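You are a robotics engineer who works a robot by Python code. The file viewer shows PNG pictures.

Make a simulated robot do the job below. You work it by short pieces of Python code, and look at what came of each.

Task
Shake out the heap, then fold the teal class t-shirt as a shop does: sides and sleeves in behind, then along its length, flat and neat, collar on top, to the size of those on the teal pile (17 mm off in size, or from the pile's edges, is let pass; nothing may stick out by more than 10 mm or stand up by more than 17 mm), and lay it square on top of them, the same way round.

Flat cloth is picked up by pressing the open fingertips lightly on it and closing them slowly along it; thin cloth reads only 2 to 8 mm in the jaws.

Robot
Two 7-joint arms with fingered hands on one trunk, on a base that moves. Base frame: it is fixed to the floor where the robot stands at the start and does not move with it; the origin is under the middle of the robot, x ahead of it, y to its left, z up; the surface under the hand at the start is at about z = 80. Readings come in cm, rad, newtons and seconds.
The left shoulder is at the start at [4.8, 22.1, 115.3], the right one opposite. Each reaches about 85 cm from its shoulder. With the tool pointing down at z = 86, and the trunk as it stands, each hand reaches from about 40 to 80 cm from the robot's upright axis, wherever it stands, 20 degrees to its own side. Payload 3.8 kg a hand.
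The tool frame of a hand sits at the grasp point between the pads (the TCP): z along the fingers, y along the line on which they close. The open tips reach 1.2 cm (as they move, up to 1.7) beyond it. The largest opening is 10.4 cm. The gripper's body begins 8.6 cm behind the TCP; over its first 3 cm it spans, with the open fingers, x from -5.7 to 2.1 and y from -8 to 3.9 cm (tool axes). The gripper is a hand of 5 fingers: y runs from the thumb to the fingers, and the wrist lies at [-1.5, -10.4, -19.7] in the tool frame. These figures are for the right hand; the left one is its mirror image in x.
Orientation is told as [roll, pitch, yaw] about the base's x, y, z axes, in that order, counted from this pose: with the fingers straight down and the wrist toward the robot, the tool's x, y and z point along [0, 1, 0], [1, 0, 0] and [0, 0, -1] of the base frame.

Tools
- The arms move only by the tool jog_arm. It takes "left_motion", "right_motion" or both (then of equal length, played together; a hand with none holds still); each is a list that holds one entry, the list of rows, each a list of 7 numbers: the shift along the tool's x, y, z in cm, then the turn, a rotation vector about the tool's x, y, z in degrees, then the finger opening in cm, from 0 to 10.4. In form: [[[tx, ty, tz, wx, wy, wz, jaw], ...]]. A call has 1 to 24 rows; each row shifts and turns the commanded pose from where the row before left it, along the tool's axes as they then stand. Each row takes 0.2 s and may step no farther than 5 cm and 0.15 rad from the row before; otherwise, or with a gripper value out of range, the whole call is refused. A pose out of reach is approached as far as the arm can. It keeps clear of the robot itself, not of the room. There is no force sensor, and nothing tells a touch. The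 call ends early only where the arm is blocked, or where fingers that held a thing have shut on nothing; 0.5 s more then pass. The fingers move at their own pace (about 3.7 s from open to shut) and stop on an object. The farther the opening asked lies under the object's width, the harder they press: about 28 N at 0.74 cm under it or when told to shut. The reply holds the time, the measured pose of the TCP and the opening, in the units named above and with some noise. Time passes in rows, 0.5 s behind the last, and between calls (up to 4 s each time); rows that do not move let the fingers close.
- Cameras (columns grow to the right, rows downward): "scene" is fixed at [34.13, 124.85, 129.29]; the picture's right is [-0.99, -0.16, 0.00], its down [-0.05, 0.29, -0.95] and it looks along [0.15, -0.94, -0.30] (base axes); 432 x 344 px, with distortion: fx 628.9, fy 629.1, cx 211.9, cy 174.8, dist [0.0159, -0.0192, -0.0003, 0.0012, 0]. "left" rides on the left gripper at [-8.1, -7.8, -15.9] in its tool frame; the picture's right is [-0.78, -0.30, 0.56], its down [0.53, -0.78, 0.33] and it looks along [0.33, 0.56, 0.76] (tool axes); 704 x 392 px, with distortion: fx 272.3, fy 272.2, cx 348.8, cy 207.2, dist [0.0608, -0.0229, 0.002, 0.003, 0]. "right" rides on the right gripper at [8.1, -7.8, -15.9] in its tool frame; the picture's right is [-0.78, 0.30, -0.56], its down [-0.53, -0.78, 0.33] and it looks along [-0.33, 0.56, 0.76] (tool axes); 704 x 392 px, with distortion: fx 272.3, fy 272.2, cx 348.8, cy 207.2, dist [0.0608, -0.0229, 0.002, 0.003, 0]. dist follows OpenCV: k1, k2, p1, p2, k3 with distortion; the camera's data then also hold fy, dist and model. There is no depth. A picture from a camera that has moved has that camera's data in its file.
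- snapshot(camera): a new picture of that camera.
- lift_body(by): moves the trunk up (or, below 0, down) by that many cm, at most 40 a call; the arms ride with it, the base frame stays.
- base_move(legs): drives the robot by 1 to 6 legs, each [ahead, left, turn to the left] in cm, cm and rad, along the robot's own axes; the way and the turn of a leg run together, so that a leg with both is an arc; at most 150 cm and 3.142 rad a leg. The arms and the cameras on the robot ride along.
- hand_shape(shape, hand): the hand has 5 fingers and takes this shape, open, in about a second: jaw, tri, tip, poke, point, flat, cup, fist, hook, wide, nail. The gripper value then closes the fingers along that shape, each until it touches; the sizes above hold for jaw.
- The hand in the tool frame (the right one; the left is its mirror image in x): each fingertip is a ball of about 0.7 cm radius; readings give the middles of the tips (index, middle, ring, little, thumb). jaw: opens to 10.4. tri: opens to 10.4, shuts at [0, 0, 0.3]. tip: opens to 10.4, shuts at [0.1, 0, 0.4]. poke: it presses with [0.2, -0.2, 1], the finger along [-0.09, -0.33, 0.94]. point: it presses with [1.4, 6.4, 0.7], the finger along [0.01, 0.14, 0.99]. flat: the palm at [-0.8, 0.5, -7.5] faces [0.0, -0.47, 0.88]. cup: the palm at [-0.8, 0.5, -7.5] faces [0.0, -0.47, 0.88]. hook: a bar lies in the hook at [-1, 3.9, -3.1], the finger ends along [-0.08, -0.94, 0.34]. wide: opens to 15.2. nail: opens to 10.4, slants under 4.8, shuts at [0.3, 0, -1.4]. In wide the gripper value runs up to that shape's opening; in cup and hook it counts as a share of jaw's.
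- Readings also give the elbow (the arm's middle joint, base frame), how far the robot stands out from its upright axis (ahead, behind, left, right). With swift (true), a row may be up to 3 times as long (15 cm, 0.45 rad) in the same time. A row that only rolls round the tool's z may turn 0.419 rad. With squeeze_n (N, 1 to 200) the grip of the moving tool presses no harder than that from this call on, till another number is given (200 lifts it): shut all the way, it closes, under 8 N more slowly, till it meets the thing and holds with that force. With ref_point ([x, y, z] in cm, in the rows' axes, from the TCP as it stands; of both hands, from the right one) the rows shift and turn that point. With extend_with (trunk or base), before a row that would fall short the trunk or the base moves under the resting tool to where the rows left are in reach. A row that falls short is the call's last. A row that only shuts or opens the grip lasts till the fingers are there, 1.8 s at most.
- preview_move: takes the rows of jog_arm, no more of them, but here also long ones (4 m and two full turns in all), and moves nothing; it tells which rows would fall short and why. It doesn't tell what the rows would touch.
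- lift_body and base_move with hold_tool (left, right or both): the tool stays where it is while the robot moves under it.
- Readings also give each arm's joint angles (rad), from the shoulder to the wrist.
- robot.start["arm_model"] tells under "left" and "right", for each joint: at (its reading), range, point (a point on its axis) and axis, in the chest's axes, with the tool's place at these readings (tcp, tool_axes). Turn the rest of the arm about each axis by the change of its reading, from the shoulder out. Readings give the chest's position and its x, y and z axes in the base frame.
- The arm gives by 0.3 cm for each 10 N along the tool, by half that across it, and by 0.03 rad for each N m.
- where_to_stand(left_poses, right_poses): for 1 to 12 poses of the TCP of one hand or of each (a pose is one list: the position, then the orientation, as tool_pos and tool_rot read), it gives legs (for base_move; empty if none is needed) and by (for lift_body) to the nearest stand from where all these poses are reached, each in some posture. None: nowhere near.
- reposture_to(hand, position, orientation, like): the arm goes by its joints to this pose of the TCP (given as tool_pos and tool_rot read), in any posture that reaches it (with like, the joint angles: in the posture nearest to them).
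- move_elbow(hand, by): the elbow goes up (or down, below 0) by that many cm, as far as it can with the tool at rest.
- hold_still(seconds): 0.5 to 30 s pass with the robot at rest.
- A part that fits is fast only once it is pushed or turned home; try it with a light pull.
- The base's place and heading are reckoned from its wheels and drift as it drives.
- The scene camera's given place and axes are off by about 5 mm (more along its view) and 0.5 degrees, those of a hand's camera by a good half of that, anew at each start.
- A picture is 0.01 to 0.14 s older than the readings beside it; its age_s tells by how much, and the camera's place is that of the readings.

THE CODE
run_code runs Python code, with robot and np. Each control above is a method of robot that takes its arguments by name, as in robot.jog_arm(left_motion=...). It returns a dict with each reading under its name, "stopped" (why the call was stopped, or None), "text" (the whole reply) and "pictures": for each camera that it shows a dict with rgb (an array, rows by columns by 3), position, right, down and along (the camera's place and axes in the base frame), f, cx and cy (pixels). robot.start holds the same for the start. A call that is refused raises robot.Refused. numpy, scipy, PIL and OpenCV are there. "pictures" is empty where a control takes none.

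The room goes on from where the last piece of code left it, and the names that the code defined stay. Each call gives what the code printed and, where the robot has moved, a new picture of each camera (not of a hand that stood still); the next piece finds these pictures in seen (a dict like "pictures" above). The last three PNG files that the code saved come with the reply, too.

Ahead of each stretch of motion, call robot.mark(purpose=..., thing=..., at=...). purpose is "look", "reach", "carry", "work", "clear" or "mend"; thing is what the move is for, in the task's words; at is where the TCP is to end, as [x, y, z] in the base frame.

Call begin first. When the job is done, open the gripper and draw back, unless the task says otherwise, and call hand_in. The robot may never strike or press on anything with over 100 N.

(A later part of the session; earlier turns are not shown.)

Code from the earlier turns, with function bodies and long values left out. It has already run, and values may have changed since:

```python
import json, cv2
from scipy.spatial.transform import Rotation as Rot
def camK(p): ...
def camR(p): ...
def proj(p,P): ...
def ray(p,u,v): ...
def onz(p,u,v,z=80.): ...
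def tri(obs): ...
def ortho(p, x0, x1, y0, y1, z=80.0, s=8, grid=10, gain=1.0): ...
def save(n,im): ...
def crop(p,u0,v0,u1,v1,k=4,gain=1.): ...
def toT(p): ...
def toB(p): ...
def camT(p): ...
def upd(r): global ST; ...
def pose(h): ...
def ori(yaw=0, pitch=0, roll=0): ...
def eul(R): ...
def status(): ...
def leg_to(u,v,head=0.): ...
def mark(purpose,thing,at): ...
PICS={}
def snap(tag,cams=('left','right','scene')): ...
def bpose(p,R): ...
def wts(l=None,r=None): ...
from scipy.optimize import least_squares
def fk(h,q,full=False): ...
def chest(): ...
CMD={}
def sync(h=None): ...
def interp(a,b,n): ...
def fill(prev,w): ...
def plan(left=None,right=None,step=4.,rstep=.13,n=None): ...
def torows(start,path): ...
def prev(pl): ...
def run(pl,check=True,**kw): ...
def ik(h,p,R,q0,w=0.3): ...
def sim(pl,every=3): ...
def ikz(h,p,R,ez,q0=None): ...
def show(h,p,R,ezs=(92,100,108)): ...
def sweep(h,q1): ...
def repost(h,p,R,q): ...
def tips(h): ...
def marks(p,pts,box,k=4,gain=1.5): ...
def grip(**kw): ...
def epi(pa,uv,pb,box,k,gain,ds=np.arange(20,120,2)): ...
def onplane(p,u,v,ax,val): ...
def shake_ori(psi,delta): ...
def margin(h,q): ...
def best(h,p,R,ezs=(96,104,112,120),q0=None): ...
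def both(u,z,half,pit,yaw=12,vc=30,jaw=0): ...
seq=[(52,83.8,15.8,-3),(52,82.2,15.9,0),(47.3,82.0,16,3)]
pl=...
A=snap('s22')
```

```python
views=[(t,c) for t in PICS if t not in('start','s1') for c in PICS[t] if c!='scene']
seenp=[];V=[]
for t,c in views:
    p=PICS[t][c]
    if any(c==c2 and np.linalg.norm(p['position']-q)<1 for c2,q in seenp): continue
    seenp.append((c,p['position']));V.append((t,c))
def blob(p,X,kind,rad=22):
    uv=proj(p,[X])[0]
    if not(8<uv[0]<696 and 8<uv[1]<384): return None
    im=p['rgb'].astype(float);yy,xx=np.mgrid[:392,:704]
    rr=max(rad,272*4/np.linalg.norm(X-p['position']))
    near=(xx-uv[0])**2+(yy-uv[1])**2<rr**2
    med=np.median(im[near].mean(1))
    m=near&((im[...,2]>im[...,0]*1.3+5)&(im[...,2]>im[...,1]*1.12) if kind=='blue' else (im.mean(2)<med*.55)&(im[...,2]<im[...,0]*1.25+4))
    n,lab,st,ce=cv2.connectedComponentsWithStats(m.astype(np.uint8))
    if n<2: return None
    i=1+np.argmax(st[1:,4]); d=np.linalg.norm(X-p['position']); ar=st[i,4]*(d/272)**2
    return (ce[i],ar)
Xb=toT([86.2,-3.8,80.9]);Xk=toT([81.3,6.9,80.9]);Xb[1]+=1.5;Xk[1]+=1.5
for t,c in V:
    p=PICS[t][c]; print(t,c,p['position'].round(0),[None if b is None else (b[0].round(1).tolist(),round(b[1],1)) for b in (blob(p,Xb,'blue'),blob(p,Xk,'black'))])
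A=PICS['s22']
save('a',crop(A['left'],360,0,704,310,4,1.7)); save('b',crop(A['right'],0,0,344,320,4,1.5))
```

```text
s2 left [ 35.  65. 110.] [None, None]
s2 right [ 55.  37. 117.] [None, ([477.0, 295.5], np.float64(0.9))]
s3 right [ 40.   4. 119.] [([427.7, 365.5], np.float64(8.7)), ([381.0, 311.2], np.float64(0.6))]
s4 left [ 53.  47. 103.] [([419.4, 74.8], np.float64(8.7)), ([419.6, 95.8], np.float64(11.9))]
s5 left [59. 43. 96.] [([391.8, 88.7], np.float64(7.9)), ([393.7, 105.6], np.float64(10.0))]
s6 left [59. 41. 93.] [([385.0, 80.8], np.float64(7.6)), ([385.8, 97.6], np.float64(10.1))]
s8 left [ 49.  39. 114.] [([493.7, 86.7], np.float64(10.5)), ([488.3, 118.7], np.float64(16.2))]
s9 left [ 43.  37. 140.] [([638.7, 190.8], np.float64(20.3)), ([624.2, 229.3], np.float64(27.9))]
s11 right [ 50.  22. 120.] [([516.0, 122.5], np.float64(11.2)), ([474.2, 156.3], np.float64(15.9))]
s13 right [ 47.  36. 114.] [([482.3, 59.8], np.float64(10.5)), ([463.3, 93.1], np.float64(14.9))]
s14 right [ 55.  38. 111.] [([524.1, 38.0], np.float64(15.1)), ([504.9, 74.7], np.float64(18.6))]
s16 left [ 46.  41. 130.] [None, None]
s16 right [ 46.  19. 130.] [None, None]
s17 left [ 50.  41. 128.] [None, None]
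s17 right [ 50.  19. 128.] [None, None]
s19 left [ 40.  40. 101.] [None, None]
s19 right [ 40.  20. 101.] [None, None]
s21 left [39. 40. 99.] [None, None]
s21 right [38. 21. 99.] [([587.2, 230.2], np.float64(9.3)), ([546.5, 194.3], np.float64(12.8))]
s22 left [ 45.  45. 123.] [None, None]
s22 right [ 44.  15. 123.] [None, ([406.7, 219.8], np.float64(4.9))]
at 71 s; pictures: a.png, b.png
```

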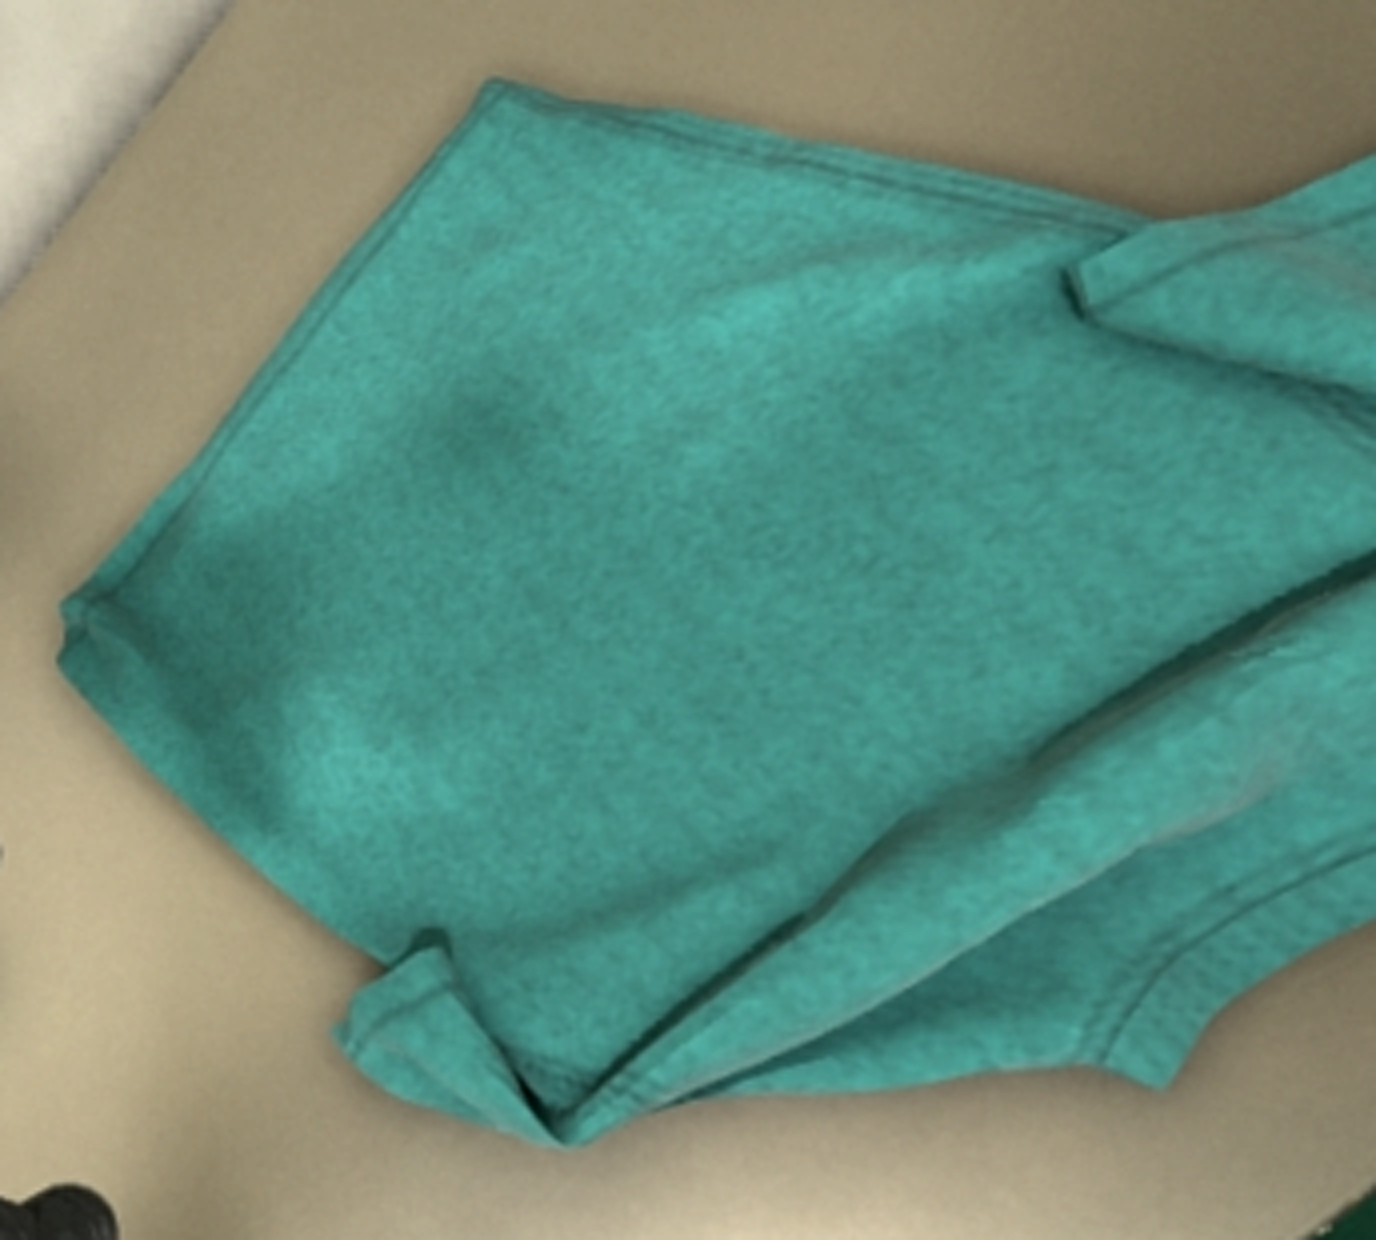

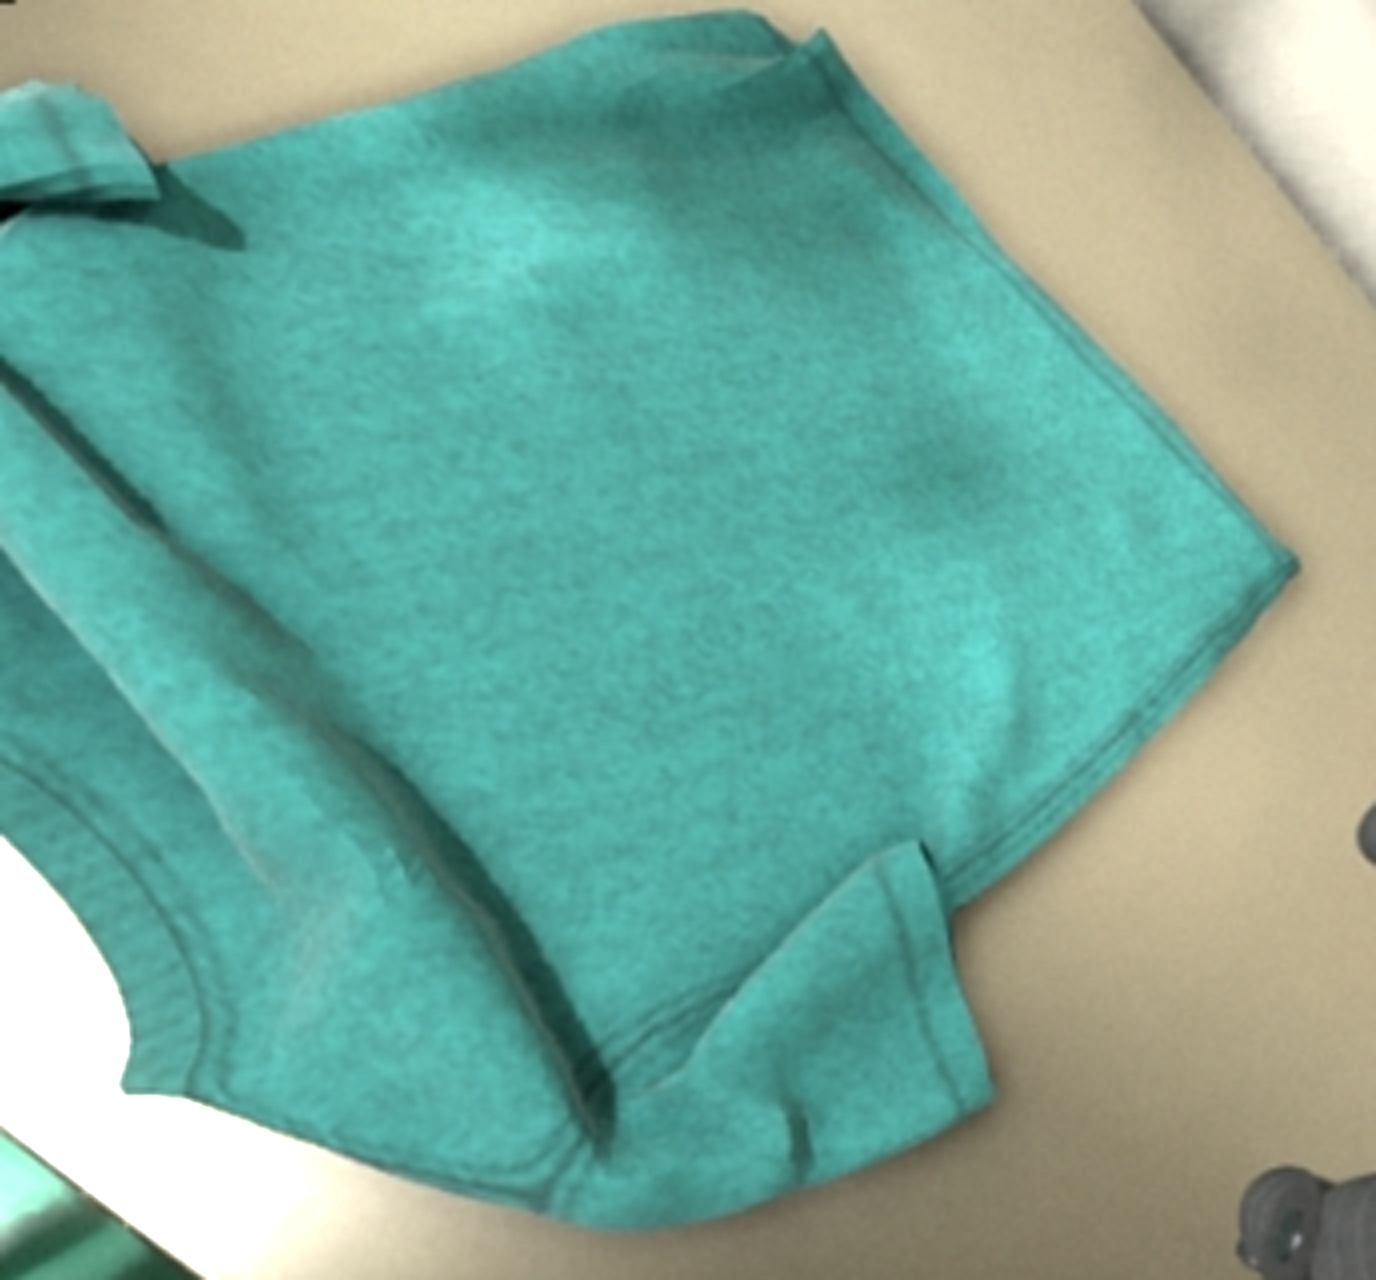

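```python
from scipy.ndimage import map_coordinates, gaussian_filter
OBS={'blue':[],'black':[]}
for t,c in V:
    p=PICS[t][c]
    for k,X in(('blue',Xb),('black',Xk)):
        b=blob(p,X,k)
        if b is not None and b[1]>7: OBS[k].append((t,c,*b[0]))
o=-.38
def add(n,*l): OBS[n]=[(t,c,u+o,v+o) for t,c,u,v in l]
add('hemR',('s22','left',483.2,19.5),('s22','right',324.5,141.2),('s22','scene',73.6,278))
add('hemL',('s22','left',375.7,150.7),('s22','right',205.7,7.5))
add('slR',('s22','left',626.5,67),('s22','right',230.5,210.5),('s22','scene',207.6,269))
add('slL',('s22','left',471.7,237.5),('s22','right',39.5,49.5))
add('slRo',('s22','right',248.7,274.5),('s22','scene',233,256.4))
add('hornR',('s22','right',31,272),('s22','scene',323,300.4))
add('hornL',('s22','left',652,272),('s22','scene',325.6,333))
add('h1',('s4','left',603.4,241.9),('s2','right',207,340.9),('s3','right',137,166.2),('s2','scene',218,322))
add('h2',('s4','left',636.9,175.9),('s2','right',243.8,386.4),('s3','right',133.4,202.9),('s2','scene',231.8,301.7))
OBS['blue'].append(('s2','scene',82.5,201.8));OBS['black'].append(('s2','scene',87.5,219.3))
def wallpts(p):
    im=gaussian_filter(p['rgb'].astype(float),(1,1,0)); ch=(im[...,0]-im[...,2])/(im.mean(2)+5); gr=(im[...,1]-im[...,0])/(im.mean(2)+5)
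    H,W=ch.shape;out=[]
    for v in np.arange(-30,58,3.):
        a,b=proj(p,[[96,v,80],[96,v+1,80]])
        if not(14<a[0]<W-14 and 14<a[1]<H-14): continue
        d=(b-a)/np.linalg.norm(b-a);n=np.array([-d[1],d[0]])
        if n@(proj(p,[[95,v,80]])[0]-a)<0:n=-n
        ts=np.arange(-12,12.1,.5);pts=a+ts[:,None]*n
        pr=np.mean([map_coordinates(ch,(pts+k*d)[:,::-1].T,order=1) for k in range(-3,4)],0); g=map_coordinates(gr,pts[:,::-1].T,order=1); br=map_coordinates(im.mean(2),pts[:,::-1].T,order=1)
        if g.max()>.05 or br.min()<55 or pr[-6:].mean()-pr[:6].mean()<.08: continue
        mid=(pr[-6:].mean()+pr[:6].mean())/2;i=np.argmax(pr>mid)
        if 6<i<42: out.append(a+n*(ts[i-1]+.5*(mid-pr[i-1])/(pr[i]-pr[i-1])))
    return out
WL=[(t,c,*uv) for t,c in V+[('s2','scene')] for uv in wallpts(PICS[t][c])]
FE=[('s2','left',520,342.5),('s2','left',680,265),('s2','scene',276,187),('s2','scene',356,343)][2:]
print(len(WL),{(t,c) for t,c,_,_ in WL})
CN=['left','right','scene']
def corr(p,c,x):
    k=CN.index(c)*6;Rm=camR(p);Rn=Rot.from_rotvec(x[k:k+3]).as_matrix()@Rm
    q=dict(p);q['position']=p['position']+Rm.T@x[k+3:k+6];q['right'],q['down'],q['along']=Rn;return q
names=list(OBS);X0=[tri([(PICS[t][c],u,v) for t,c,u,v in OBS[n]])[0] for n in names]
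VK=sorted({(t,c) for n in names for t,c,_,_ in OBS[n] if c!='scene'}|{(t,c) for t,c,_,_ in WL if c!='scene'})
def res(x,verbose=False):
    zt,uw,sl=x[18:21];P=x[21:21+3*len(names)].reshape(-1,3);D=x[21+3*len(names):].reshape(-1,6);r=[];cs={}
    def cam(t,c):
        if (t,c) not in cs:
            q=corr(PICS[t][c],c,x)
            if c!='scene':
                d=D[VK.index((t,c))];Rd=Rot.from_rotvec(d[:3]).as_matrix();q['position']=q['position']+d[3:]
                for k in('right','down','along'):q[k]=Rd@q[k]
            cs[t,c]=q
        return cs[t,c]
    for n,X in zip(names,P):
        for t,c,u,v in OBS[n]: r+=list((proj(cam(t,c),[X])[0]-[u,v])/.8)
    for t,c,u,v in WL:
        q=cam(t,c);v0=onz(q,u,v,zt)[1];a,b=proj(q,[[uw+sl*(w-30),w,zt] for w in(v0,v0+1)]);d=(b-a)/np.linalg.norm(b-a)
        r.append((d[0]*(v-a[1])-d[1]*(u-a[0]))/2.)
    r+=[(P[0,2]-zt-.85)/.1,(P[1,2]-zt-.85)/.1]
    if verbose: print('rms',np.sqrt(np.mean(np.square(r))))
    for k,(sr,st) in enumerate([(.006,.2),(.006,.2),(.02,1.2)]): r+=list(x[6*k:6*k+3]/sr)+list(x[6*k+3:6*k+6]/st)
    r+=list((D/[.003,.003,.003,.2,.2,.2]).ravel())
    return np.array(r)
x0=np.r_[np.zeros(18),80,96,0,np.ravel(X0),np.zeros(6*len(VK))]
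sol=least_squares(res,x0,loss='soft_l1',x_scale=np.r_[[.005]*3+[.3]*3,[.005]*3+[.3]*3,[.005]*3+[.3]*3,.3,.3,.005,[.3]*3*len(names),([.005]*3+[.3]*3)*len(VK)],max_nfev=12)
XC=sol.x;res(XC,True)
for k,c in enumerate(CN): print(c,np.degrees(XC[6*k:6*k+3]).round(2),XC[6*k+3:6*k+6].round(2))
print('zt,uw,slope',XC[18:21].round(3))
for n,X in zip(names,XC[21:21+3*len(names)].reshape(-1,3)): print(n,X.round(2))
```

```text
241 {('s22', 'right'), ('s9', 'left'), ('s5', 'left'), ('s2', 'scene'), ('s3', 'right'), ('s22', 'left'), ('s21', 'right'), ('s8', 'left'), ('s11', 'right'), ('s21', 'left'), ('s16', 'right'), ('s6', 'left'), ('s2', 'right'), ('s14', 'right'), ('s4', 'left'), ('s13', 'right'), ('s19', 'left'), ('s19', 'right')}
rms 0.42548145260820935
left [-0.1   0.22 -0.77] [-0.11 -0.11 -0.22]
right [0.29 0.03 0.12] [ 0.05  0.16 -0.18]
scene [-0.05  0.35  0.02] [ 0.12 -0.04 -0.03]
zt,uw,slope [ 8.0113e+01  9.5744e+01 -4.0000e-03]
blue [ 82.7  -21.54  81.2 ]
black [79.99 -9.97 80.98]
hemR [78.59 16.95 81.48]
hemL [75.9  43.96 83.94]
slR [56.2  18.3  82.96]
slL [53.99 44.55 84.16]
slRo [51.77 10.11 81.49]
hornR [38.31 26.29 80.89]
hornL [40.12 35.36 80.58]
h1 [55.31 31.18 80.46]
h2 [52.72 25.33 80.58]
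at 71 s; pictures: none, as the robot has not moved
```

```python
RAW={t:dict(v) for t,v in PICS.items()}
for t in PICS: PICS[t]={c:corr(p,c,XC) for c,p in RAW[t].items()}
def snap(tag,cams=('left','right','scene')):
    RAW[tag]={c:camT(robot.snapshot(camera=c)['pictures'][c]) for c in cams}
    PICS[tag]={c:corr(p,c,XC) for c,p in RAW[tag].items()}; return PICS[tag]
A=PICS['s22']
def pair(A,x0=35,x1=85,y0=5,y1=55,z=81,s=16,grid=5):
    return np.hstack([ortho(A['left'],x0,x1,y0,y1,z=z,s=s,grid=grid,gain=1.6),ortho(A['right'],x0,x1,y0,y1,z=z,s=s,grid=grid,gain=1.4)])
save('a',pair(A))
L,R_=PICS['s1']['left'],PICS['s1']['right']
for a,b in [((378.3,22.5),(190,30.8)),((417.8,66.3),(105.8,92)),((355.8,69.5),(99.2,5.3))]:
    print(tri([(L,a[0]+o,a[1]+o),(R_,b[0]+o,b[1]+o)]))
save('b',np.hstack([ortho(L,64,100,52,88,z=85.8,s=22,grid=5,gain=1.5),ortho(PICS['s2']['left'],64,100,52,88,z=85.8,s=22,grid=5,gain=1.5)]))
```

```text
(array([88.96632493, 61.13384846, 86.6443843 ]), [0.362080622985718, 0.36208062298571453])
(array([70.9455698 , 60.96635538, 86.10418969]), [0.4099169914523932, 0.40991699145240934])
(array([81.83619306, 69.79602379, 86.78153479]), [0.31644850524559714, 0.31644850524556173])
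at 71 s; pictures: a.png, b.png
```

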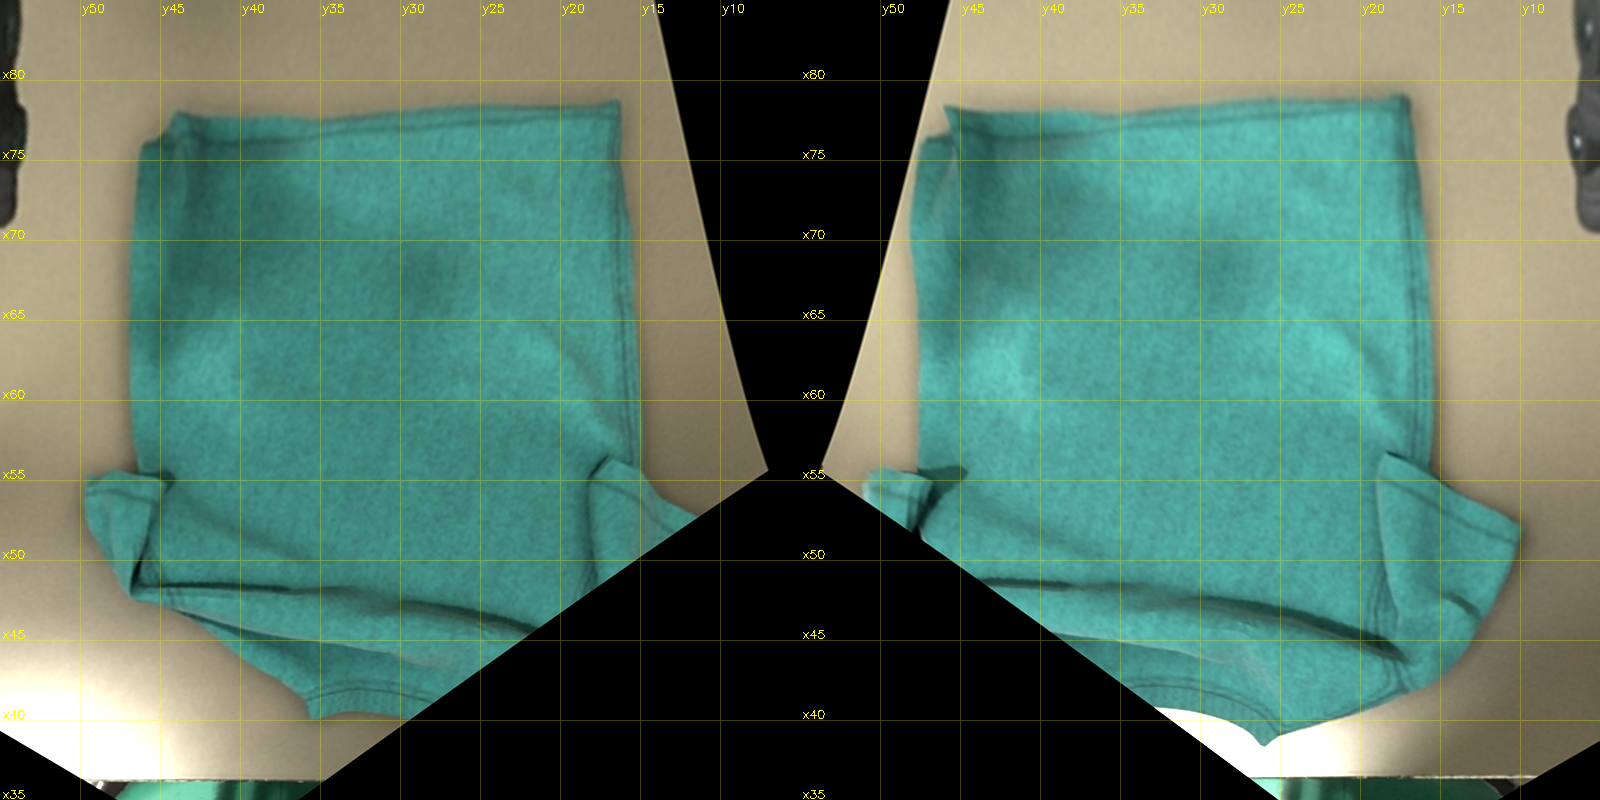

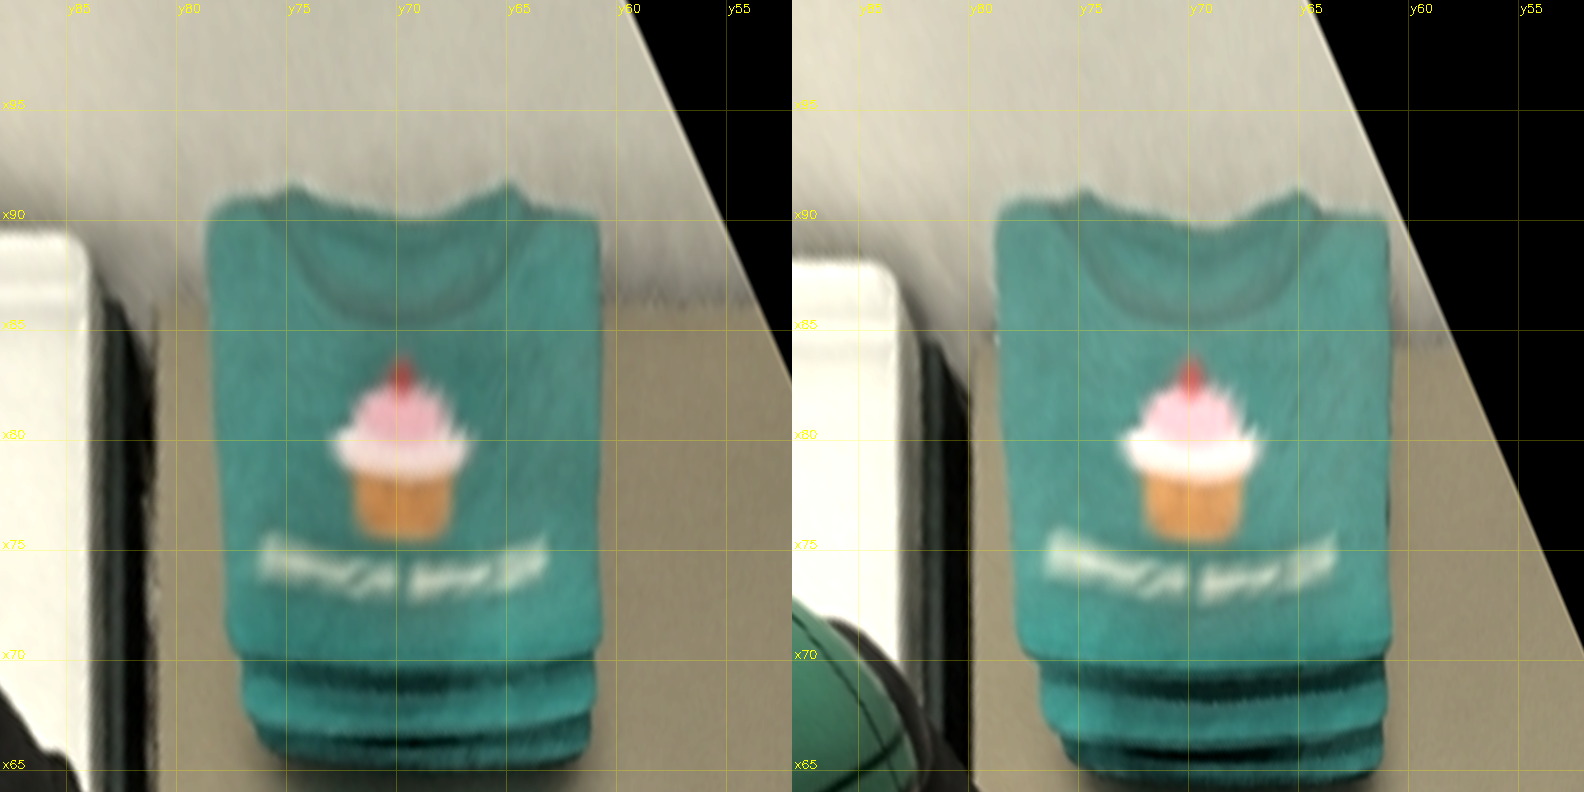

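```python
RLh=ori(-58,-10,18);RRh=ori(58,-10,-18)
def setjaw(pl,**kw):
    for h,j in kw.items(): pl[h]=[(p,R,j) for p,R,_ in pl[h]]
    return pl
full=plan(left=[([73,47,86.5],RLh,3.2),([74,45.6,81.4],None,None),([80,47.5,82.5],None,None)],right=[([75.5,16,86.5],RRh,3.2),([76.3,17.4,81.4],None,None),([81,16.5,82.5],None,None)],step=4.5)
sim(full,4)
if prev(full):
    mark('reach','t-shirt',[74,45.6,81.4])
    run(setjaw(plan(left=[([73,47,86.5],RLh,3.2)],right=[([75.5,16,86.5],RRh,3.2)],step=4.5),left=3.2,right=3.2),check=False)
    A=snap('s23')
    save('a',np.hstack([ortho(A['left'],62,84,34,56,z=81,s=32,grid=2,gain=1.7),ortho(A['right'],62,84,8,30,z=81,s=32,grid=2,gain=1.5)]))
```

```text
left 3 [64. 49. 95.] e0.00 [ 1.11  0.91 -0.69  1.83  1.14 -1.24 -0.05] elb [ 28.  72. 101.] wr [ 54.  55. 114.]
left 7 [74. 46. 84.] e0.00 [ 1.06  0.67 -0.77  1.36  1.24 -0.9  -0.74] elb [32. 66. 97.] wr [ 62.  55. 101.]
left 10 [80. 48. 82.] e0.00 [ 1.22  0.45 -0.76  0.87  1.33 -0.89 -1.05] elb [36. 61. 99.] wr [ 69.  57. 100.]
right 3 [66. 13. 95.] e0.00 [ 1.23  0.79 -0.83  1.78  1.05 -1.24  0.06] elb [ 32. -13. 102.] wr [ 55.   7. 114.]
right 7 [76. 17. 84.] e0.00 [ 1.19  0.52 -0.91  1.24  1.16 -0.85 -0.62] elb [35. -7. 98.] wr [ 65.   8. 101.]
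right 10 [81. 16. 82.] e0.00 [ 1.29  0.32 -0.89  0.82  1.27 -0.81 -0.9 ] elb [ 38.  -1. 100.] wr [ 70.   7. 100.]
preview 11 rows: ok
left err [-0.1   0.03  0.18] 0.4 tips [[-0.67, 2.31, 0.38], [1.12, 2.32, 0.39], [2.69, 2.46, -0.04], [4.25, 2.56, -1.2], [-0.06, -2.39, 0.27]]
right err [-0.3  -0.04  0.1 ] 0.6 tips [[0.57, 2.36, 0.44], [-1.09, 2.27, 0.34], [-2.69, 2.33, -0.03], [-4.34, 2.6, -1.15], [0.04, -2.41, 0.28]]
left [72.9  47.03 86.68] rpy [ 18.2  -9.7 -58.3] open 3.17 elbow [31. 68. 98.] q [1.093, 0.712, -0.761, 1.422, 1.253, -0.953, -0.707]
right [75.2  15.96 86.6 ] rpy [-18.2  -9.5  58.2] open 3.19 elbow [35. -8. 99.] q [1.199, 0.555, -0.881, 1.319, 1.148, -0.918, -0.588]
base [ 5.6 28. ] 0.003 chest [  7.9  27.9 111.6] t 72.8 stopped None
at 73 s; pictures: scene, right, left, a.png
```

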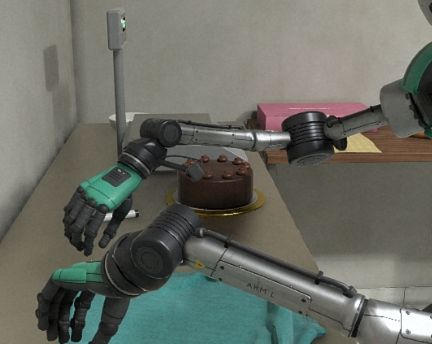

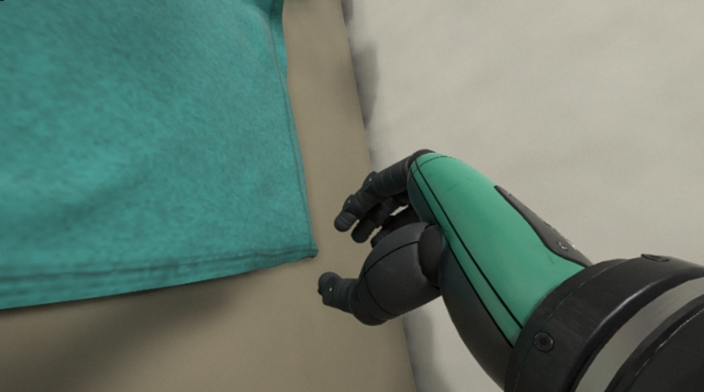

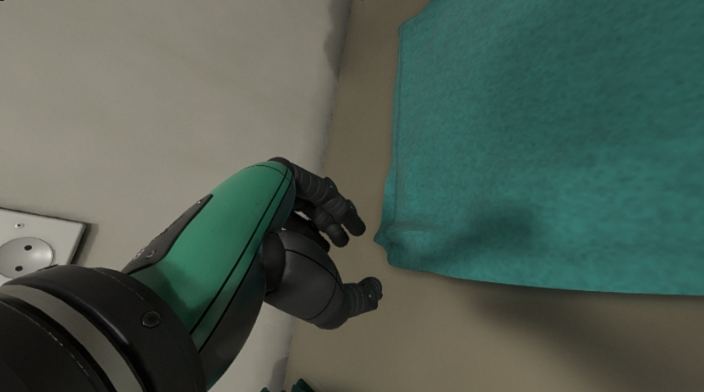

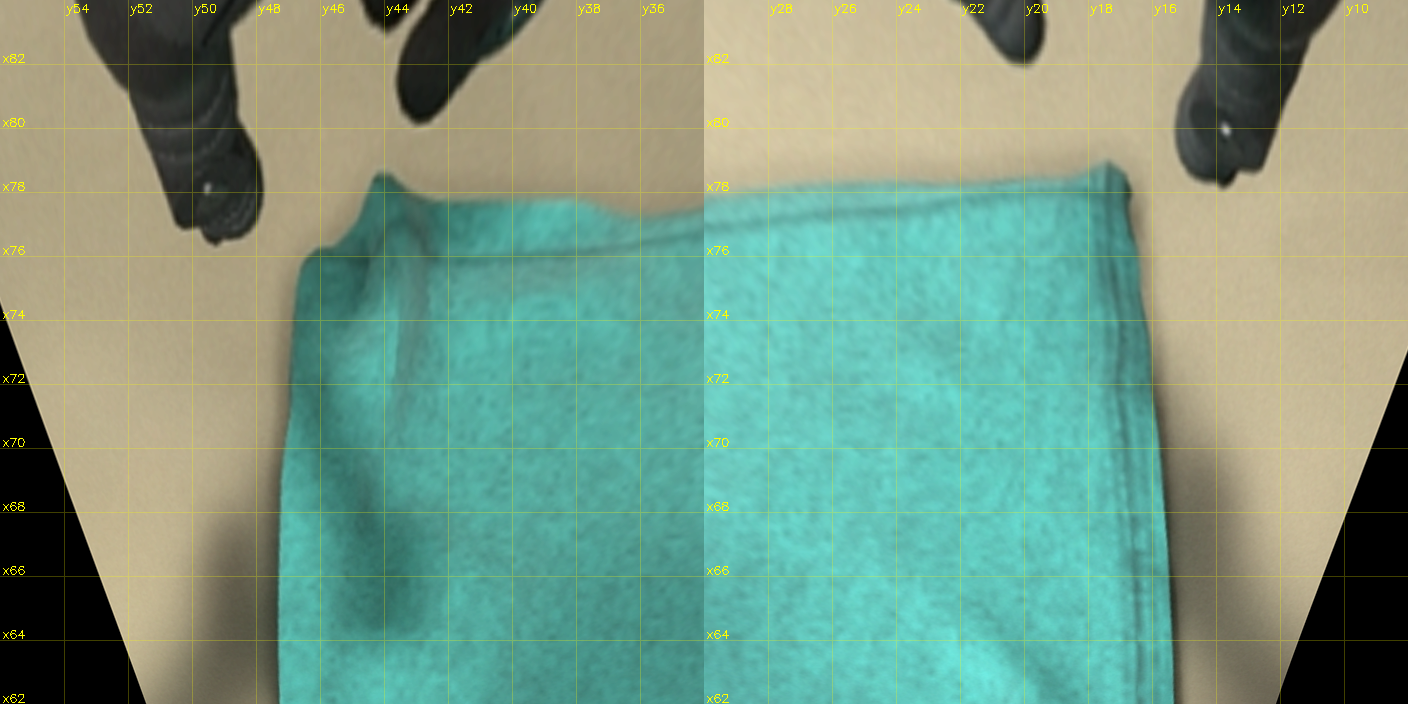

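```python
sync(); CMD['left']=(*CMD['left'][:2],3.2); CMD['right']=(*CMD['right'][:2],3.2)
pl=plan(left=[([73.6,46.9,82.8],RLh,3.2),([73.7,46.7,81.3],RLh,3.2)],right=[([75.6,16.6,82.8],RRh,3.2),([75.6,16.8,81.3],RRh,3.2)],step=[2.2,.8])
run(pl)
A=snap('s24',('left','right'))
def close_ups(A,name='a',k=4):
    ims=[]
    if 'left' in A: ims.append(crop(A['left'],280,170,480,350,k,1.9))
    if 'right' in A: ims.append(crop(A['right'],224,170,424,350,k,1.6))
    save(name,np.hstack(ims))
close_ups(A)
print(tips('left').round(2),tips('right').round(2))
```

```text
preview 4 rows: ok
left err [ 0.03 -0.09  0.19] 0.3 tips [[-0.67, 2.31, 0.38], [1.12, 2.32, 0.39], [2.69, 2.46, -0.04], [4.25, 2.56, -1.2], [0.14, -2.43, 0.35]]
right err [-0.06  0.03  0.34] 0.4 tips [[0.57, 2.36, 0.44], [-1.09, 2.27, 0.34], [-2.69, 2.33, -0.03], [-4.34, 2.6, -1.15], [-0.15, -2.29, 0.34]]
left [73.73 46.61 81.49] rpy [ 18.1 -10.2 -58.2] open 3.19 elbow [31. 66. 97.] q [1.035, 0.651, -0.775, 1.314, 1.255, -0.855, -0.798]
right [75.54 16.83 81.64] rpy [-17.9 -10.4  58.1] open 3.22 elbow [35. -6. 97.] q [1.145, 0.513, -0.916, 1.23, 1.157, -0.803, -0.646]
base [ 5.6 28. ] 0.003 chest [  7.7  27.9 111.8] t 74.0 stopped None
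[[74.54 44.32 81.34]
 [75.94 45.3  81.88]
 [77.09 46.03 82.79]
 [77.94 46.78 84.37]
 [72.7  48.73 80.78]] [[76.47 19.11 81.48]
 [77.68 18.13 82.06]
 [78.83 17.3  82.9 ]
 [79.86 16.64 84.5 ]
 [74.58 14.83 80.95]]
at 74 s; pictures: scene, right, left, a.png
```

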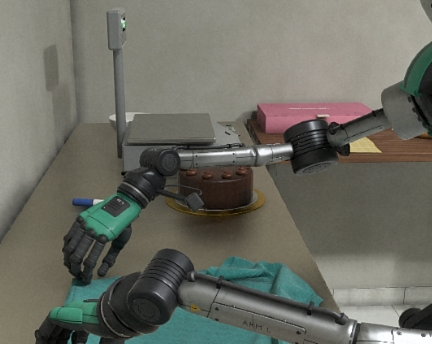

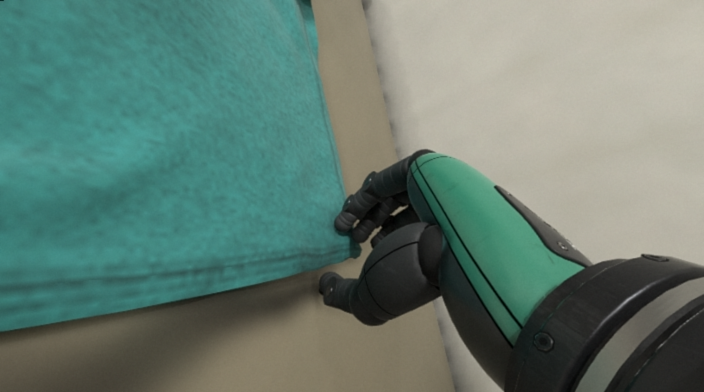

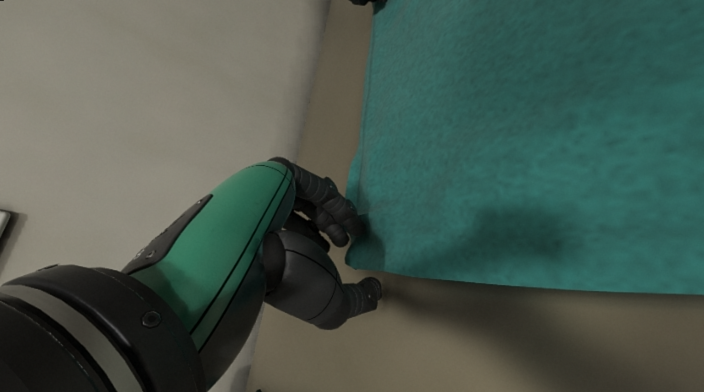

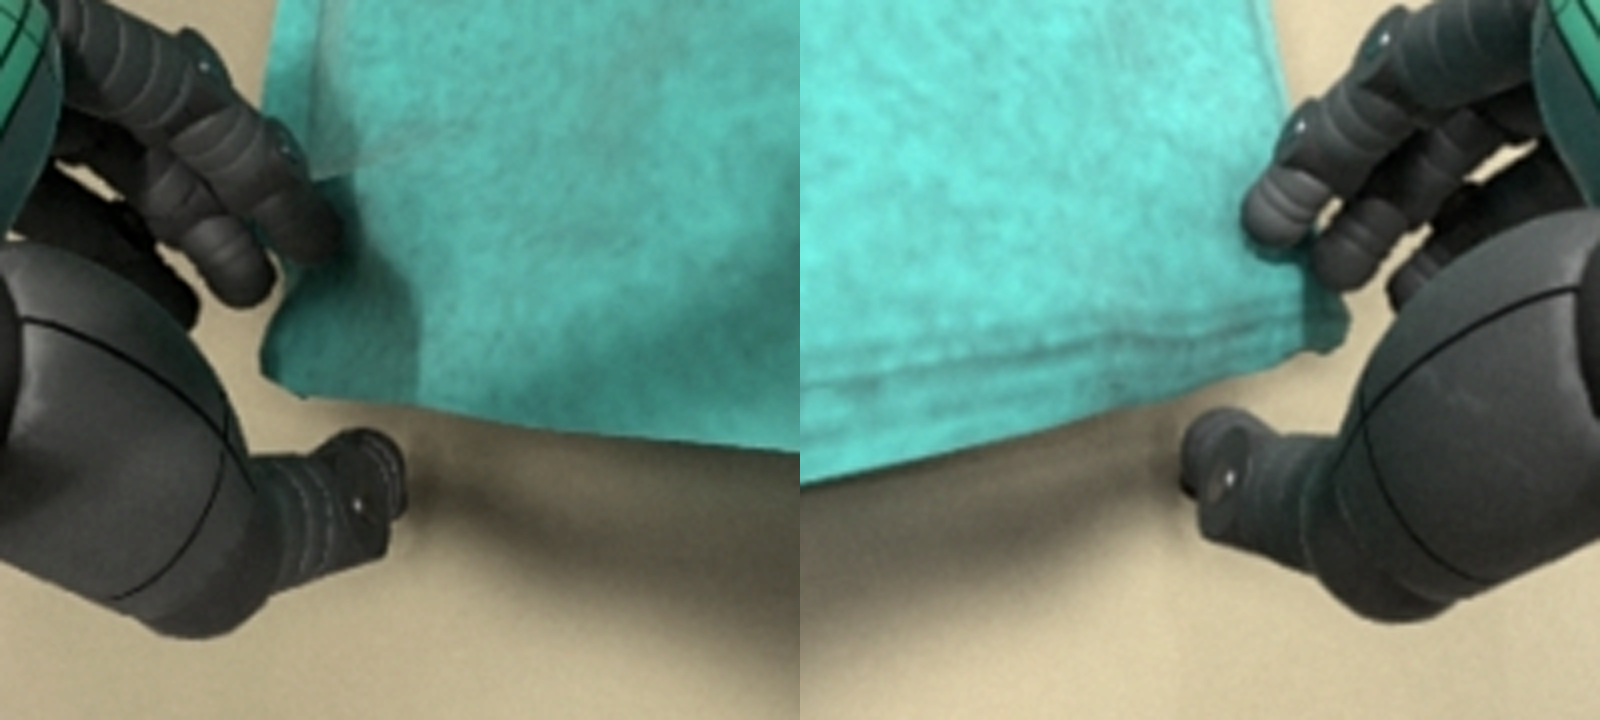

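```python
def slowclose(*hs,js=(2.6,2.0,1.4,0)):
    return run({h:[(CMD[h][0],CMD[h][1],j) for j in js] for h in hs},check=False)
slowclose('left','right')
A=snap('s25',('left','right')); close_ups(A)
```

```text
left err [ 0.05 -0.09  0.04] 0.2 tips [[-0.56, 1.2, 0.48], [1.16, 0.8, 0.28], [2.73, 0.78, 0.03], [4.24, 1.0, -1.22], [-0.19, -0.06, -0.17]]
right err [-0.05 -0.01  0.07] 0.4 tips [[0.62, 1.08, 0.38], [-1.1, 1.06, 0.27], [-2.66, 0.9, -0.1], [-4.28, 1.09, -1.22], [-0.05, -0.45, 0.09]]
left [73.75 46.61 81.34] rpy [ 18.  -10.1 -58.2] open 0.82 elbow [31. 66. 96.] q [1.033, 0.653, -0.775, 1.316, 1.253, -0.853, -0.798]
right [75.55 16.79 81.37] rpy [-17.8 -10.3  58.1] open 0.94 elbow [35. -6. 97.] q [1.141, 0.513, -0.918, 1.23, 1.157, -0.801, -0.648]
base [ 5.6 28. ] 0.003 chest [  7.8  27.9 111.7] t 76.0 stopped None
at 76 s; pictures: scene, right, left, a.png
```

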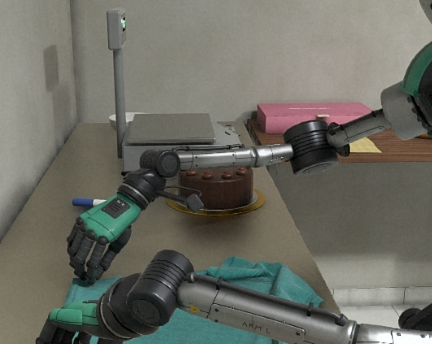

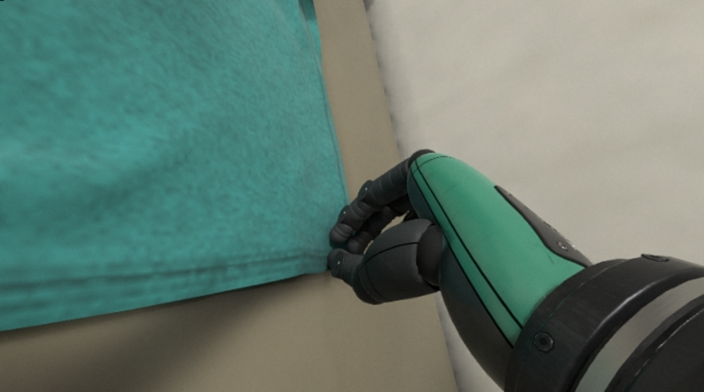

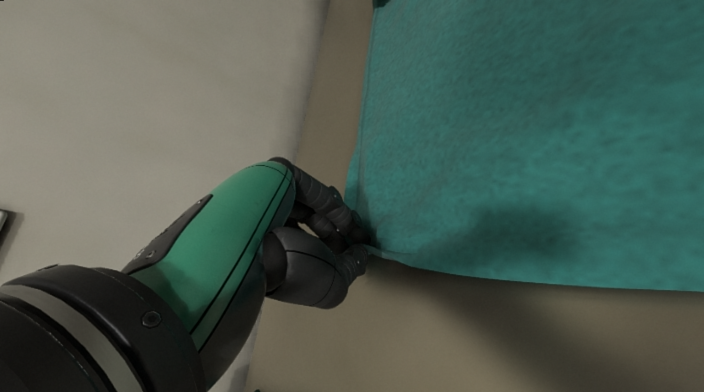

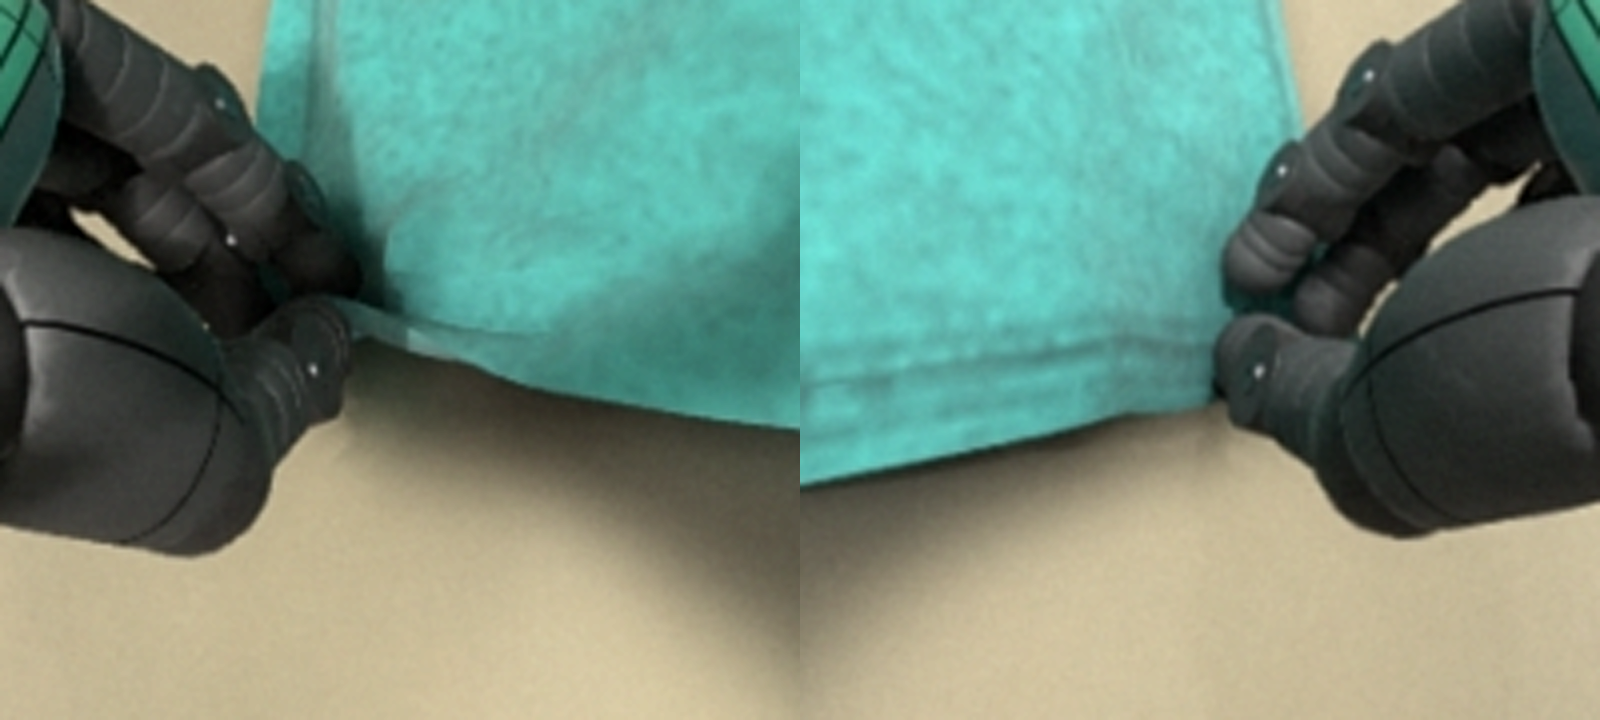

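```python
mark('work','t-shirt',[80,47.5,82.5])
pl=plan(left=[(None,None,0),([74.5,47,82.6],None,0)],right=[(None,None,0),([76,16.6,82.6],None,0)],n=[2,2])
run(pl)
A=snap('s26',('left','right')); close_ups(A)
```

```text
preview 4 rows: ok
STOPPED stopped in row 4 (right hand): the held thing left the tool; the commanded pose is now the measured one
left err [0. 0. 0.] 0.0 tips [[-0.96, 1.17, 0.32], [1.22, 0.59, 0.29], [2.71, 0.39, 0.1], [4.09, 0.53, -1.2], [-0.22, 0.44, -0.2]]
right err [0. 0. 0.] 0.0 tips [[0.75, 0.56, 0.5], [-1.09, 0.14, 0.47], [-2.78, -0.04, 0.07], [-4.27, 0.18, -1.18], [-0.16, 0.2, 0.16]]
left [74.52 46.96 82.57] rpy [ 18.  -10.1 -58.2] open 0.17 elbow [32. 66. 97.] q [1.066, 0.641, -0.77, 1.285, 1.265, -0.88, -0.813]
right [75.9  16.65 82.65] rpy [-17.8 -10.3  58.1] open 0.0 elbow [35. -6. 98.] q [1.164, 0.511, -0.909, 1.225, 1.166, -0.826, -0.649]
base [ 5.6 28. ] 0.003 chest [  7.8  27.9 111.7] t 77.4 stopped stopped in row 4 (right hand): the held thing left the tool; the commanded pose is now the measured one
at 77 s; pictures: scene, right, left, a.png
```

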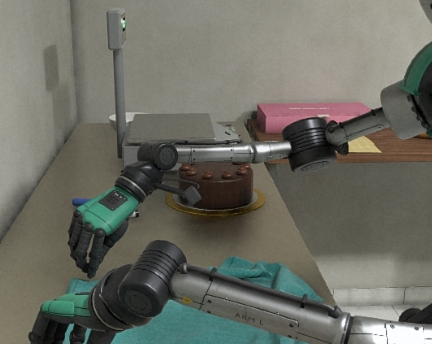

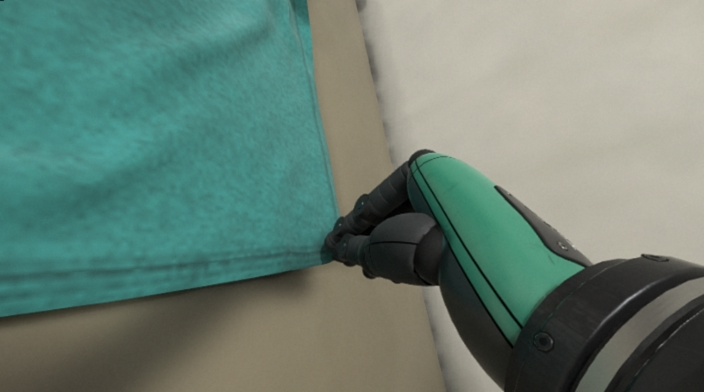

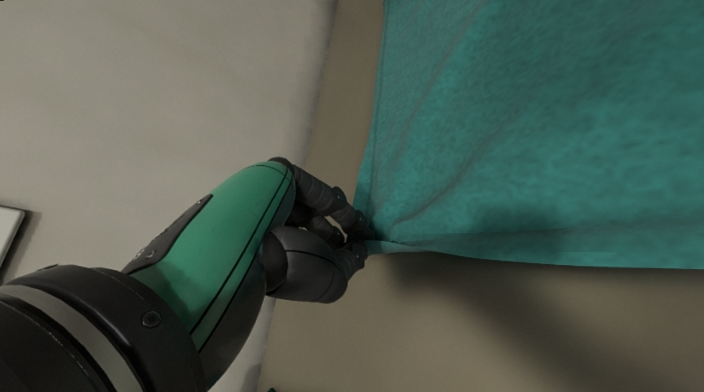

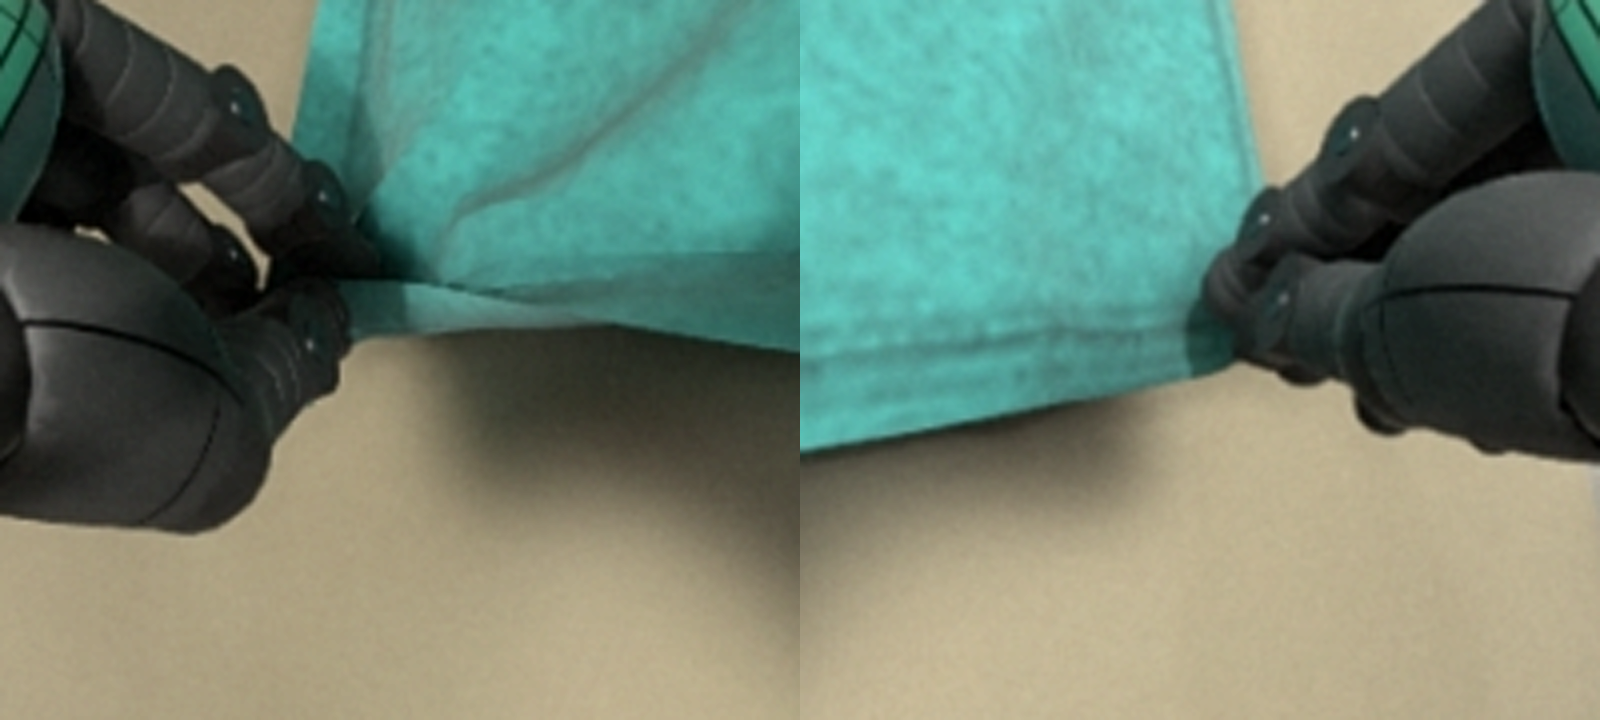

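```python
save('a',np.hstack([ortho(A['left'],62,84,34,56,z=81,s=32,grid=2,gain=1.7),ortho(A['right'],62,84,8,30,z=80.7,s=32,grid=2,gain=1.5)]))
def tipz(h,R,j):
    sx=1 if h=='right' else -1; y=j/2+.72
    T=np.array([[.6*sx,y,.42],[-1.1*sx,y,.38],[-2.7*sx,y+.1,0],[0,-y,.28]]); return (T@R.T).round(2)
for pit,til in [(-10,-18),(-5,-10),(-4,-5),(-6,0)]:
    print(pit,til,tipz('right',ori(58,pit,til),2.8)[:,2],tipz('right',ori(58,pit,til),0.3)[:,2])
```

```text
-10 -18 [-0.21  0.35  1.21 -0.63] [-0.42  0.13  0.99 -0.41]
-5 -10 [-0.33  0.    0.66 -0.46] [-0.44 -0.11  0.55 -0.35]
-4 -5 [-0.32 -0.13  0.39 -0.43] [-0.41 -0.22  0.3  -0.34]
-6 0 [-0.2  -0.16  0.23 -0.5 ] [-0.33 -0.29  0.1  -0.37]
at 77 s; pictures: a.png
```

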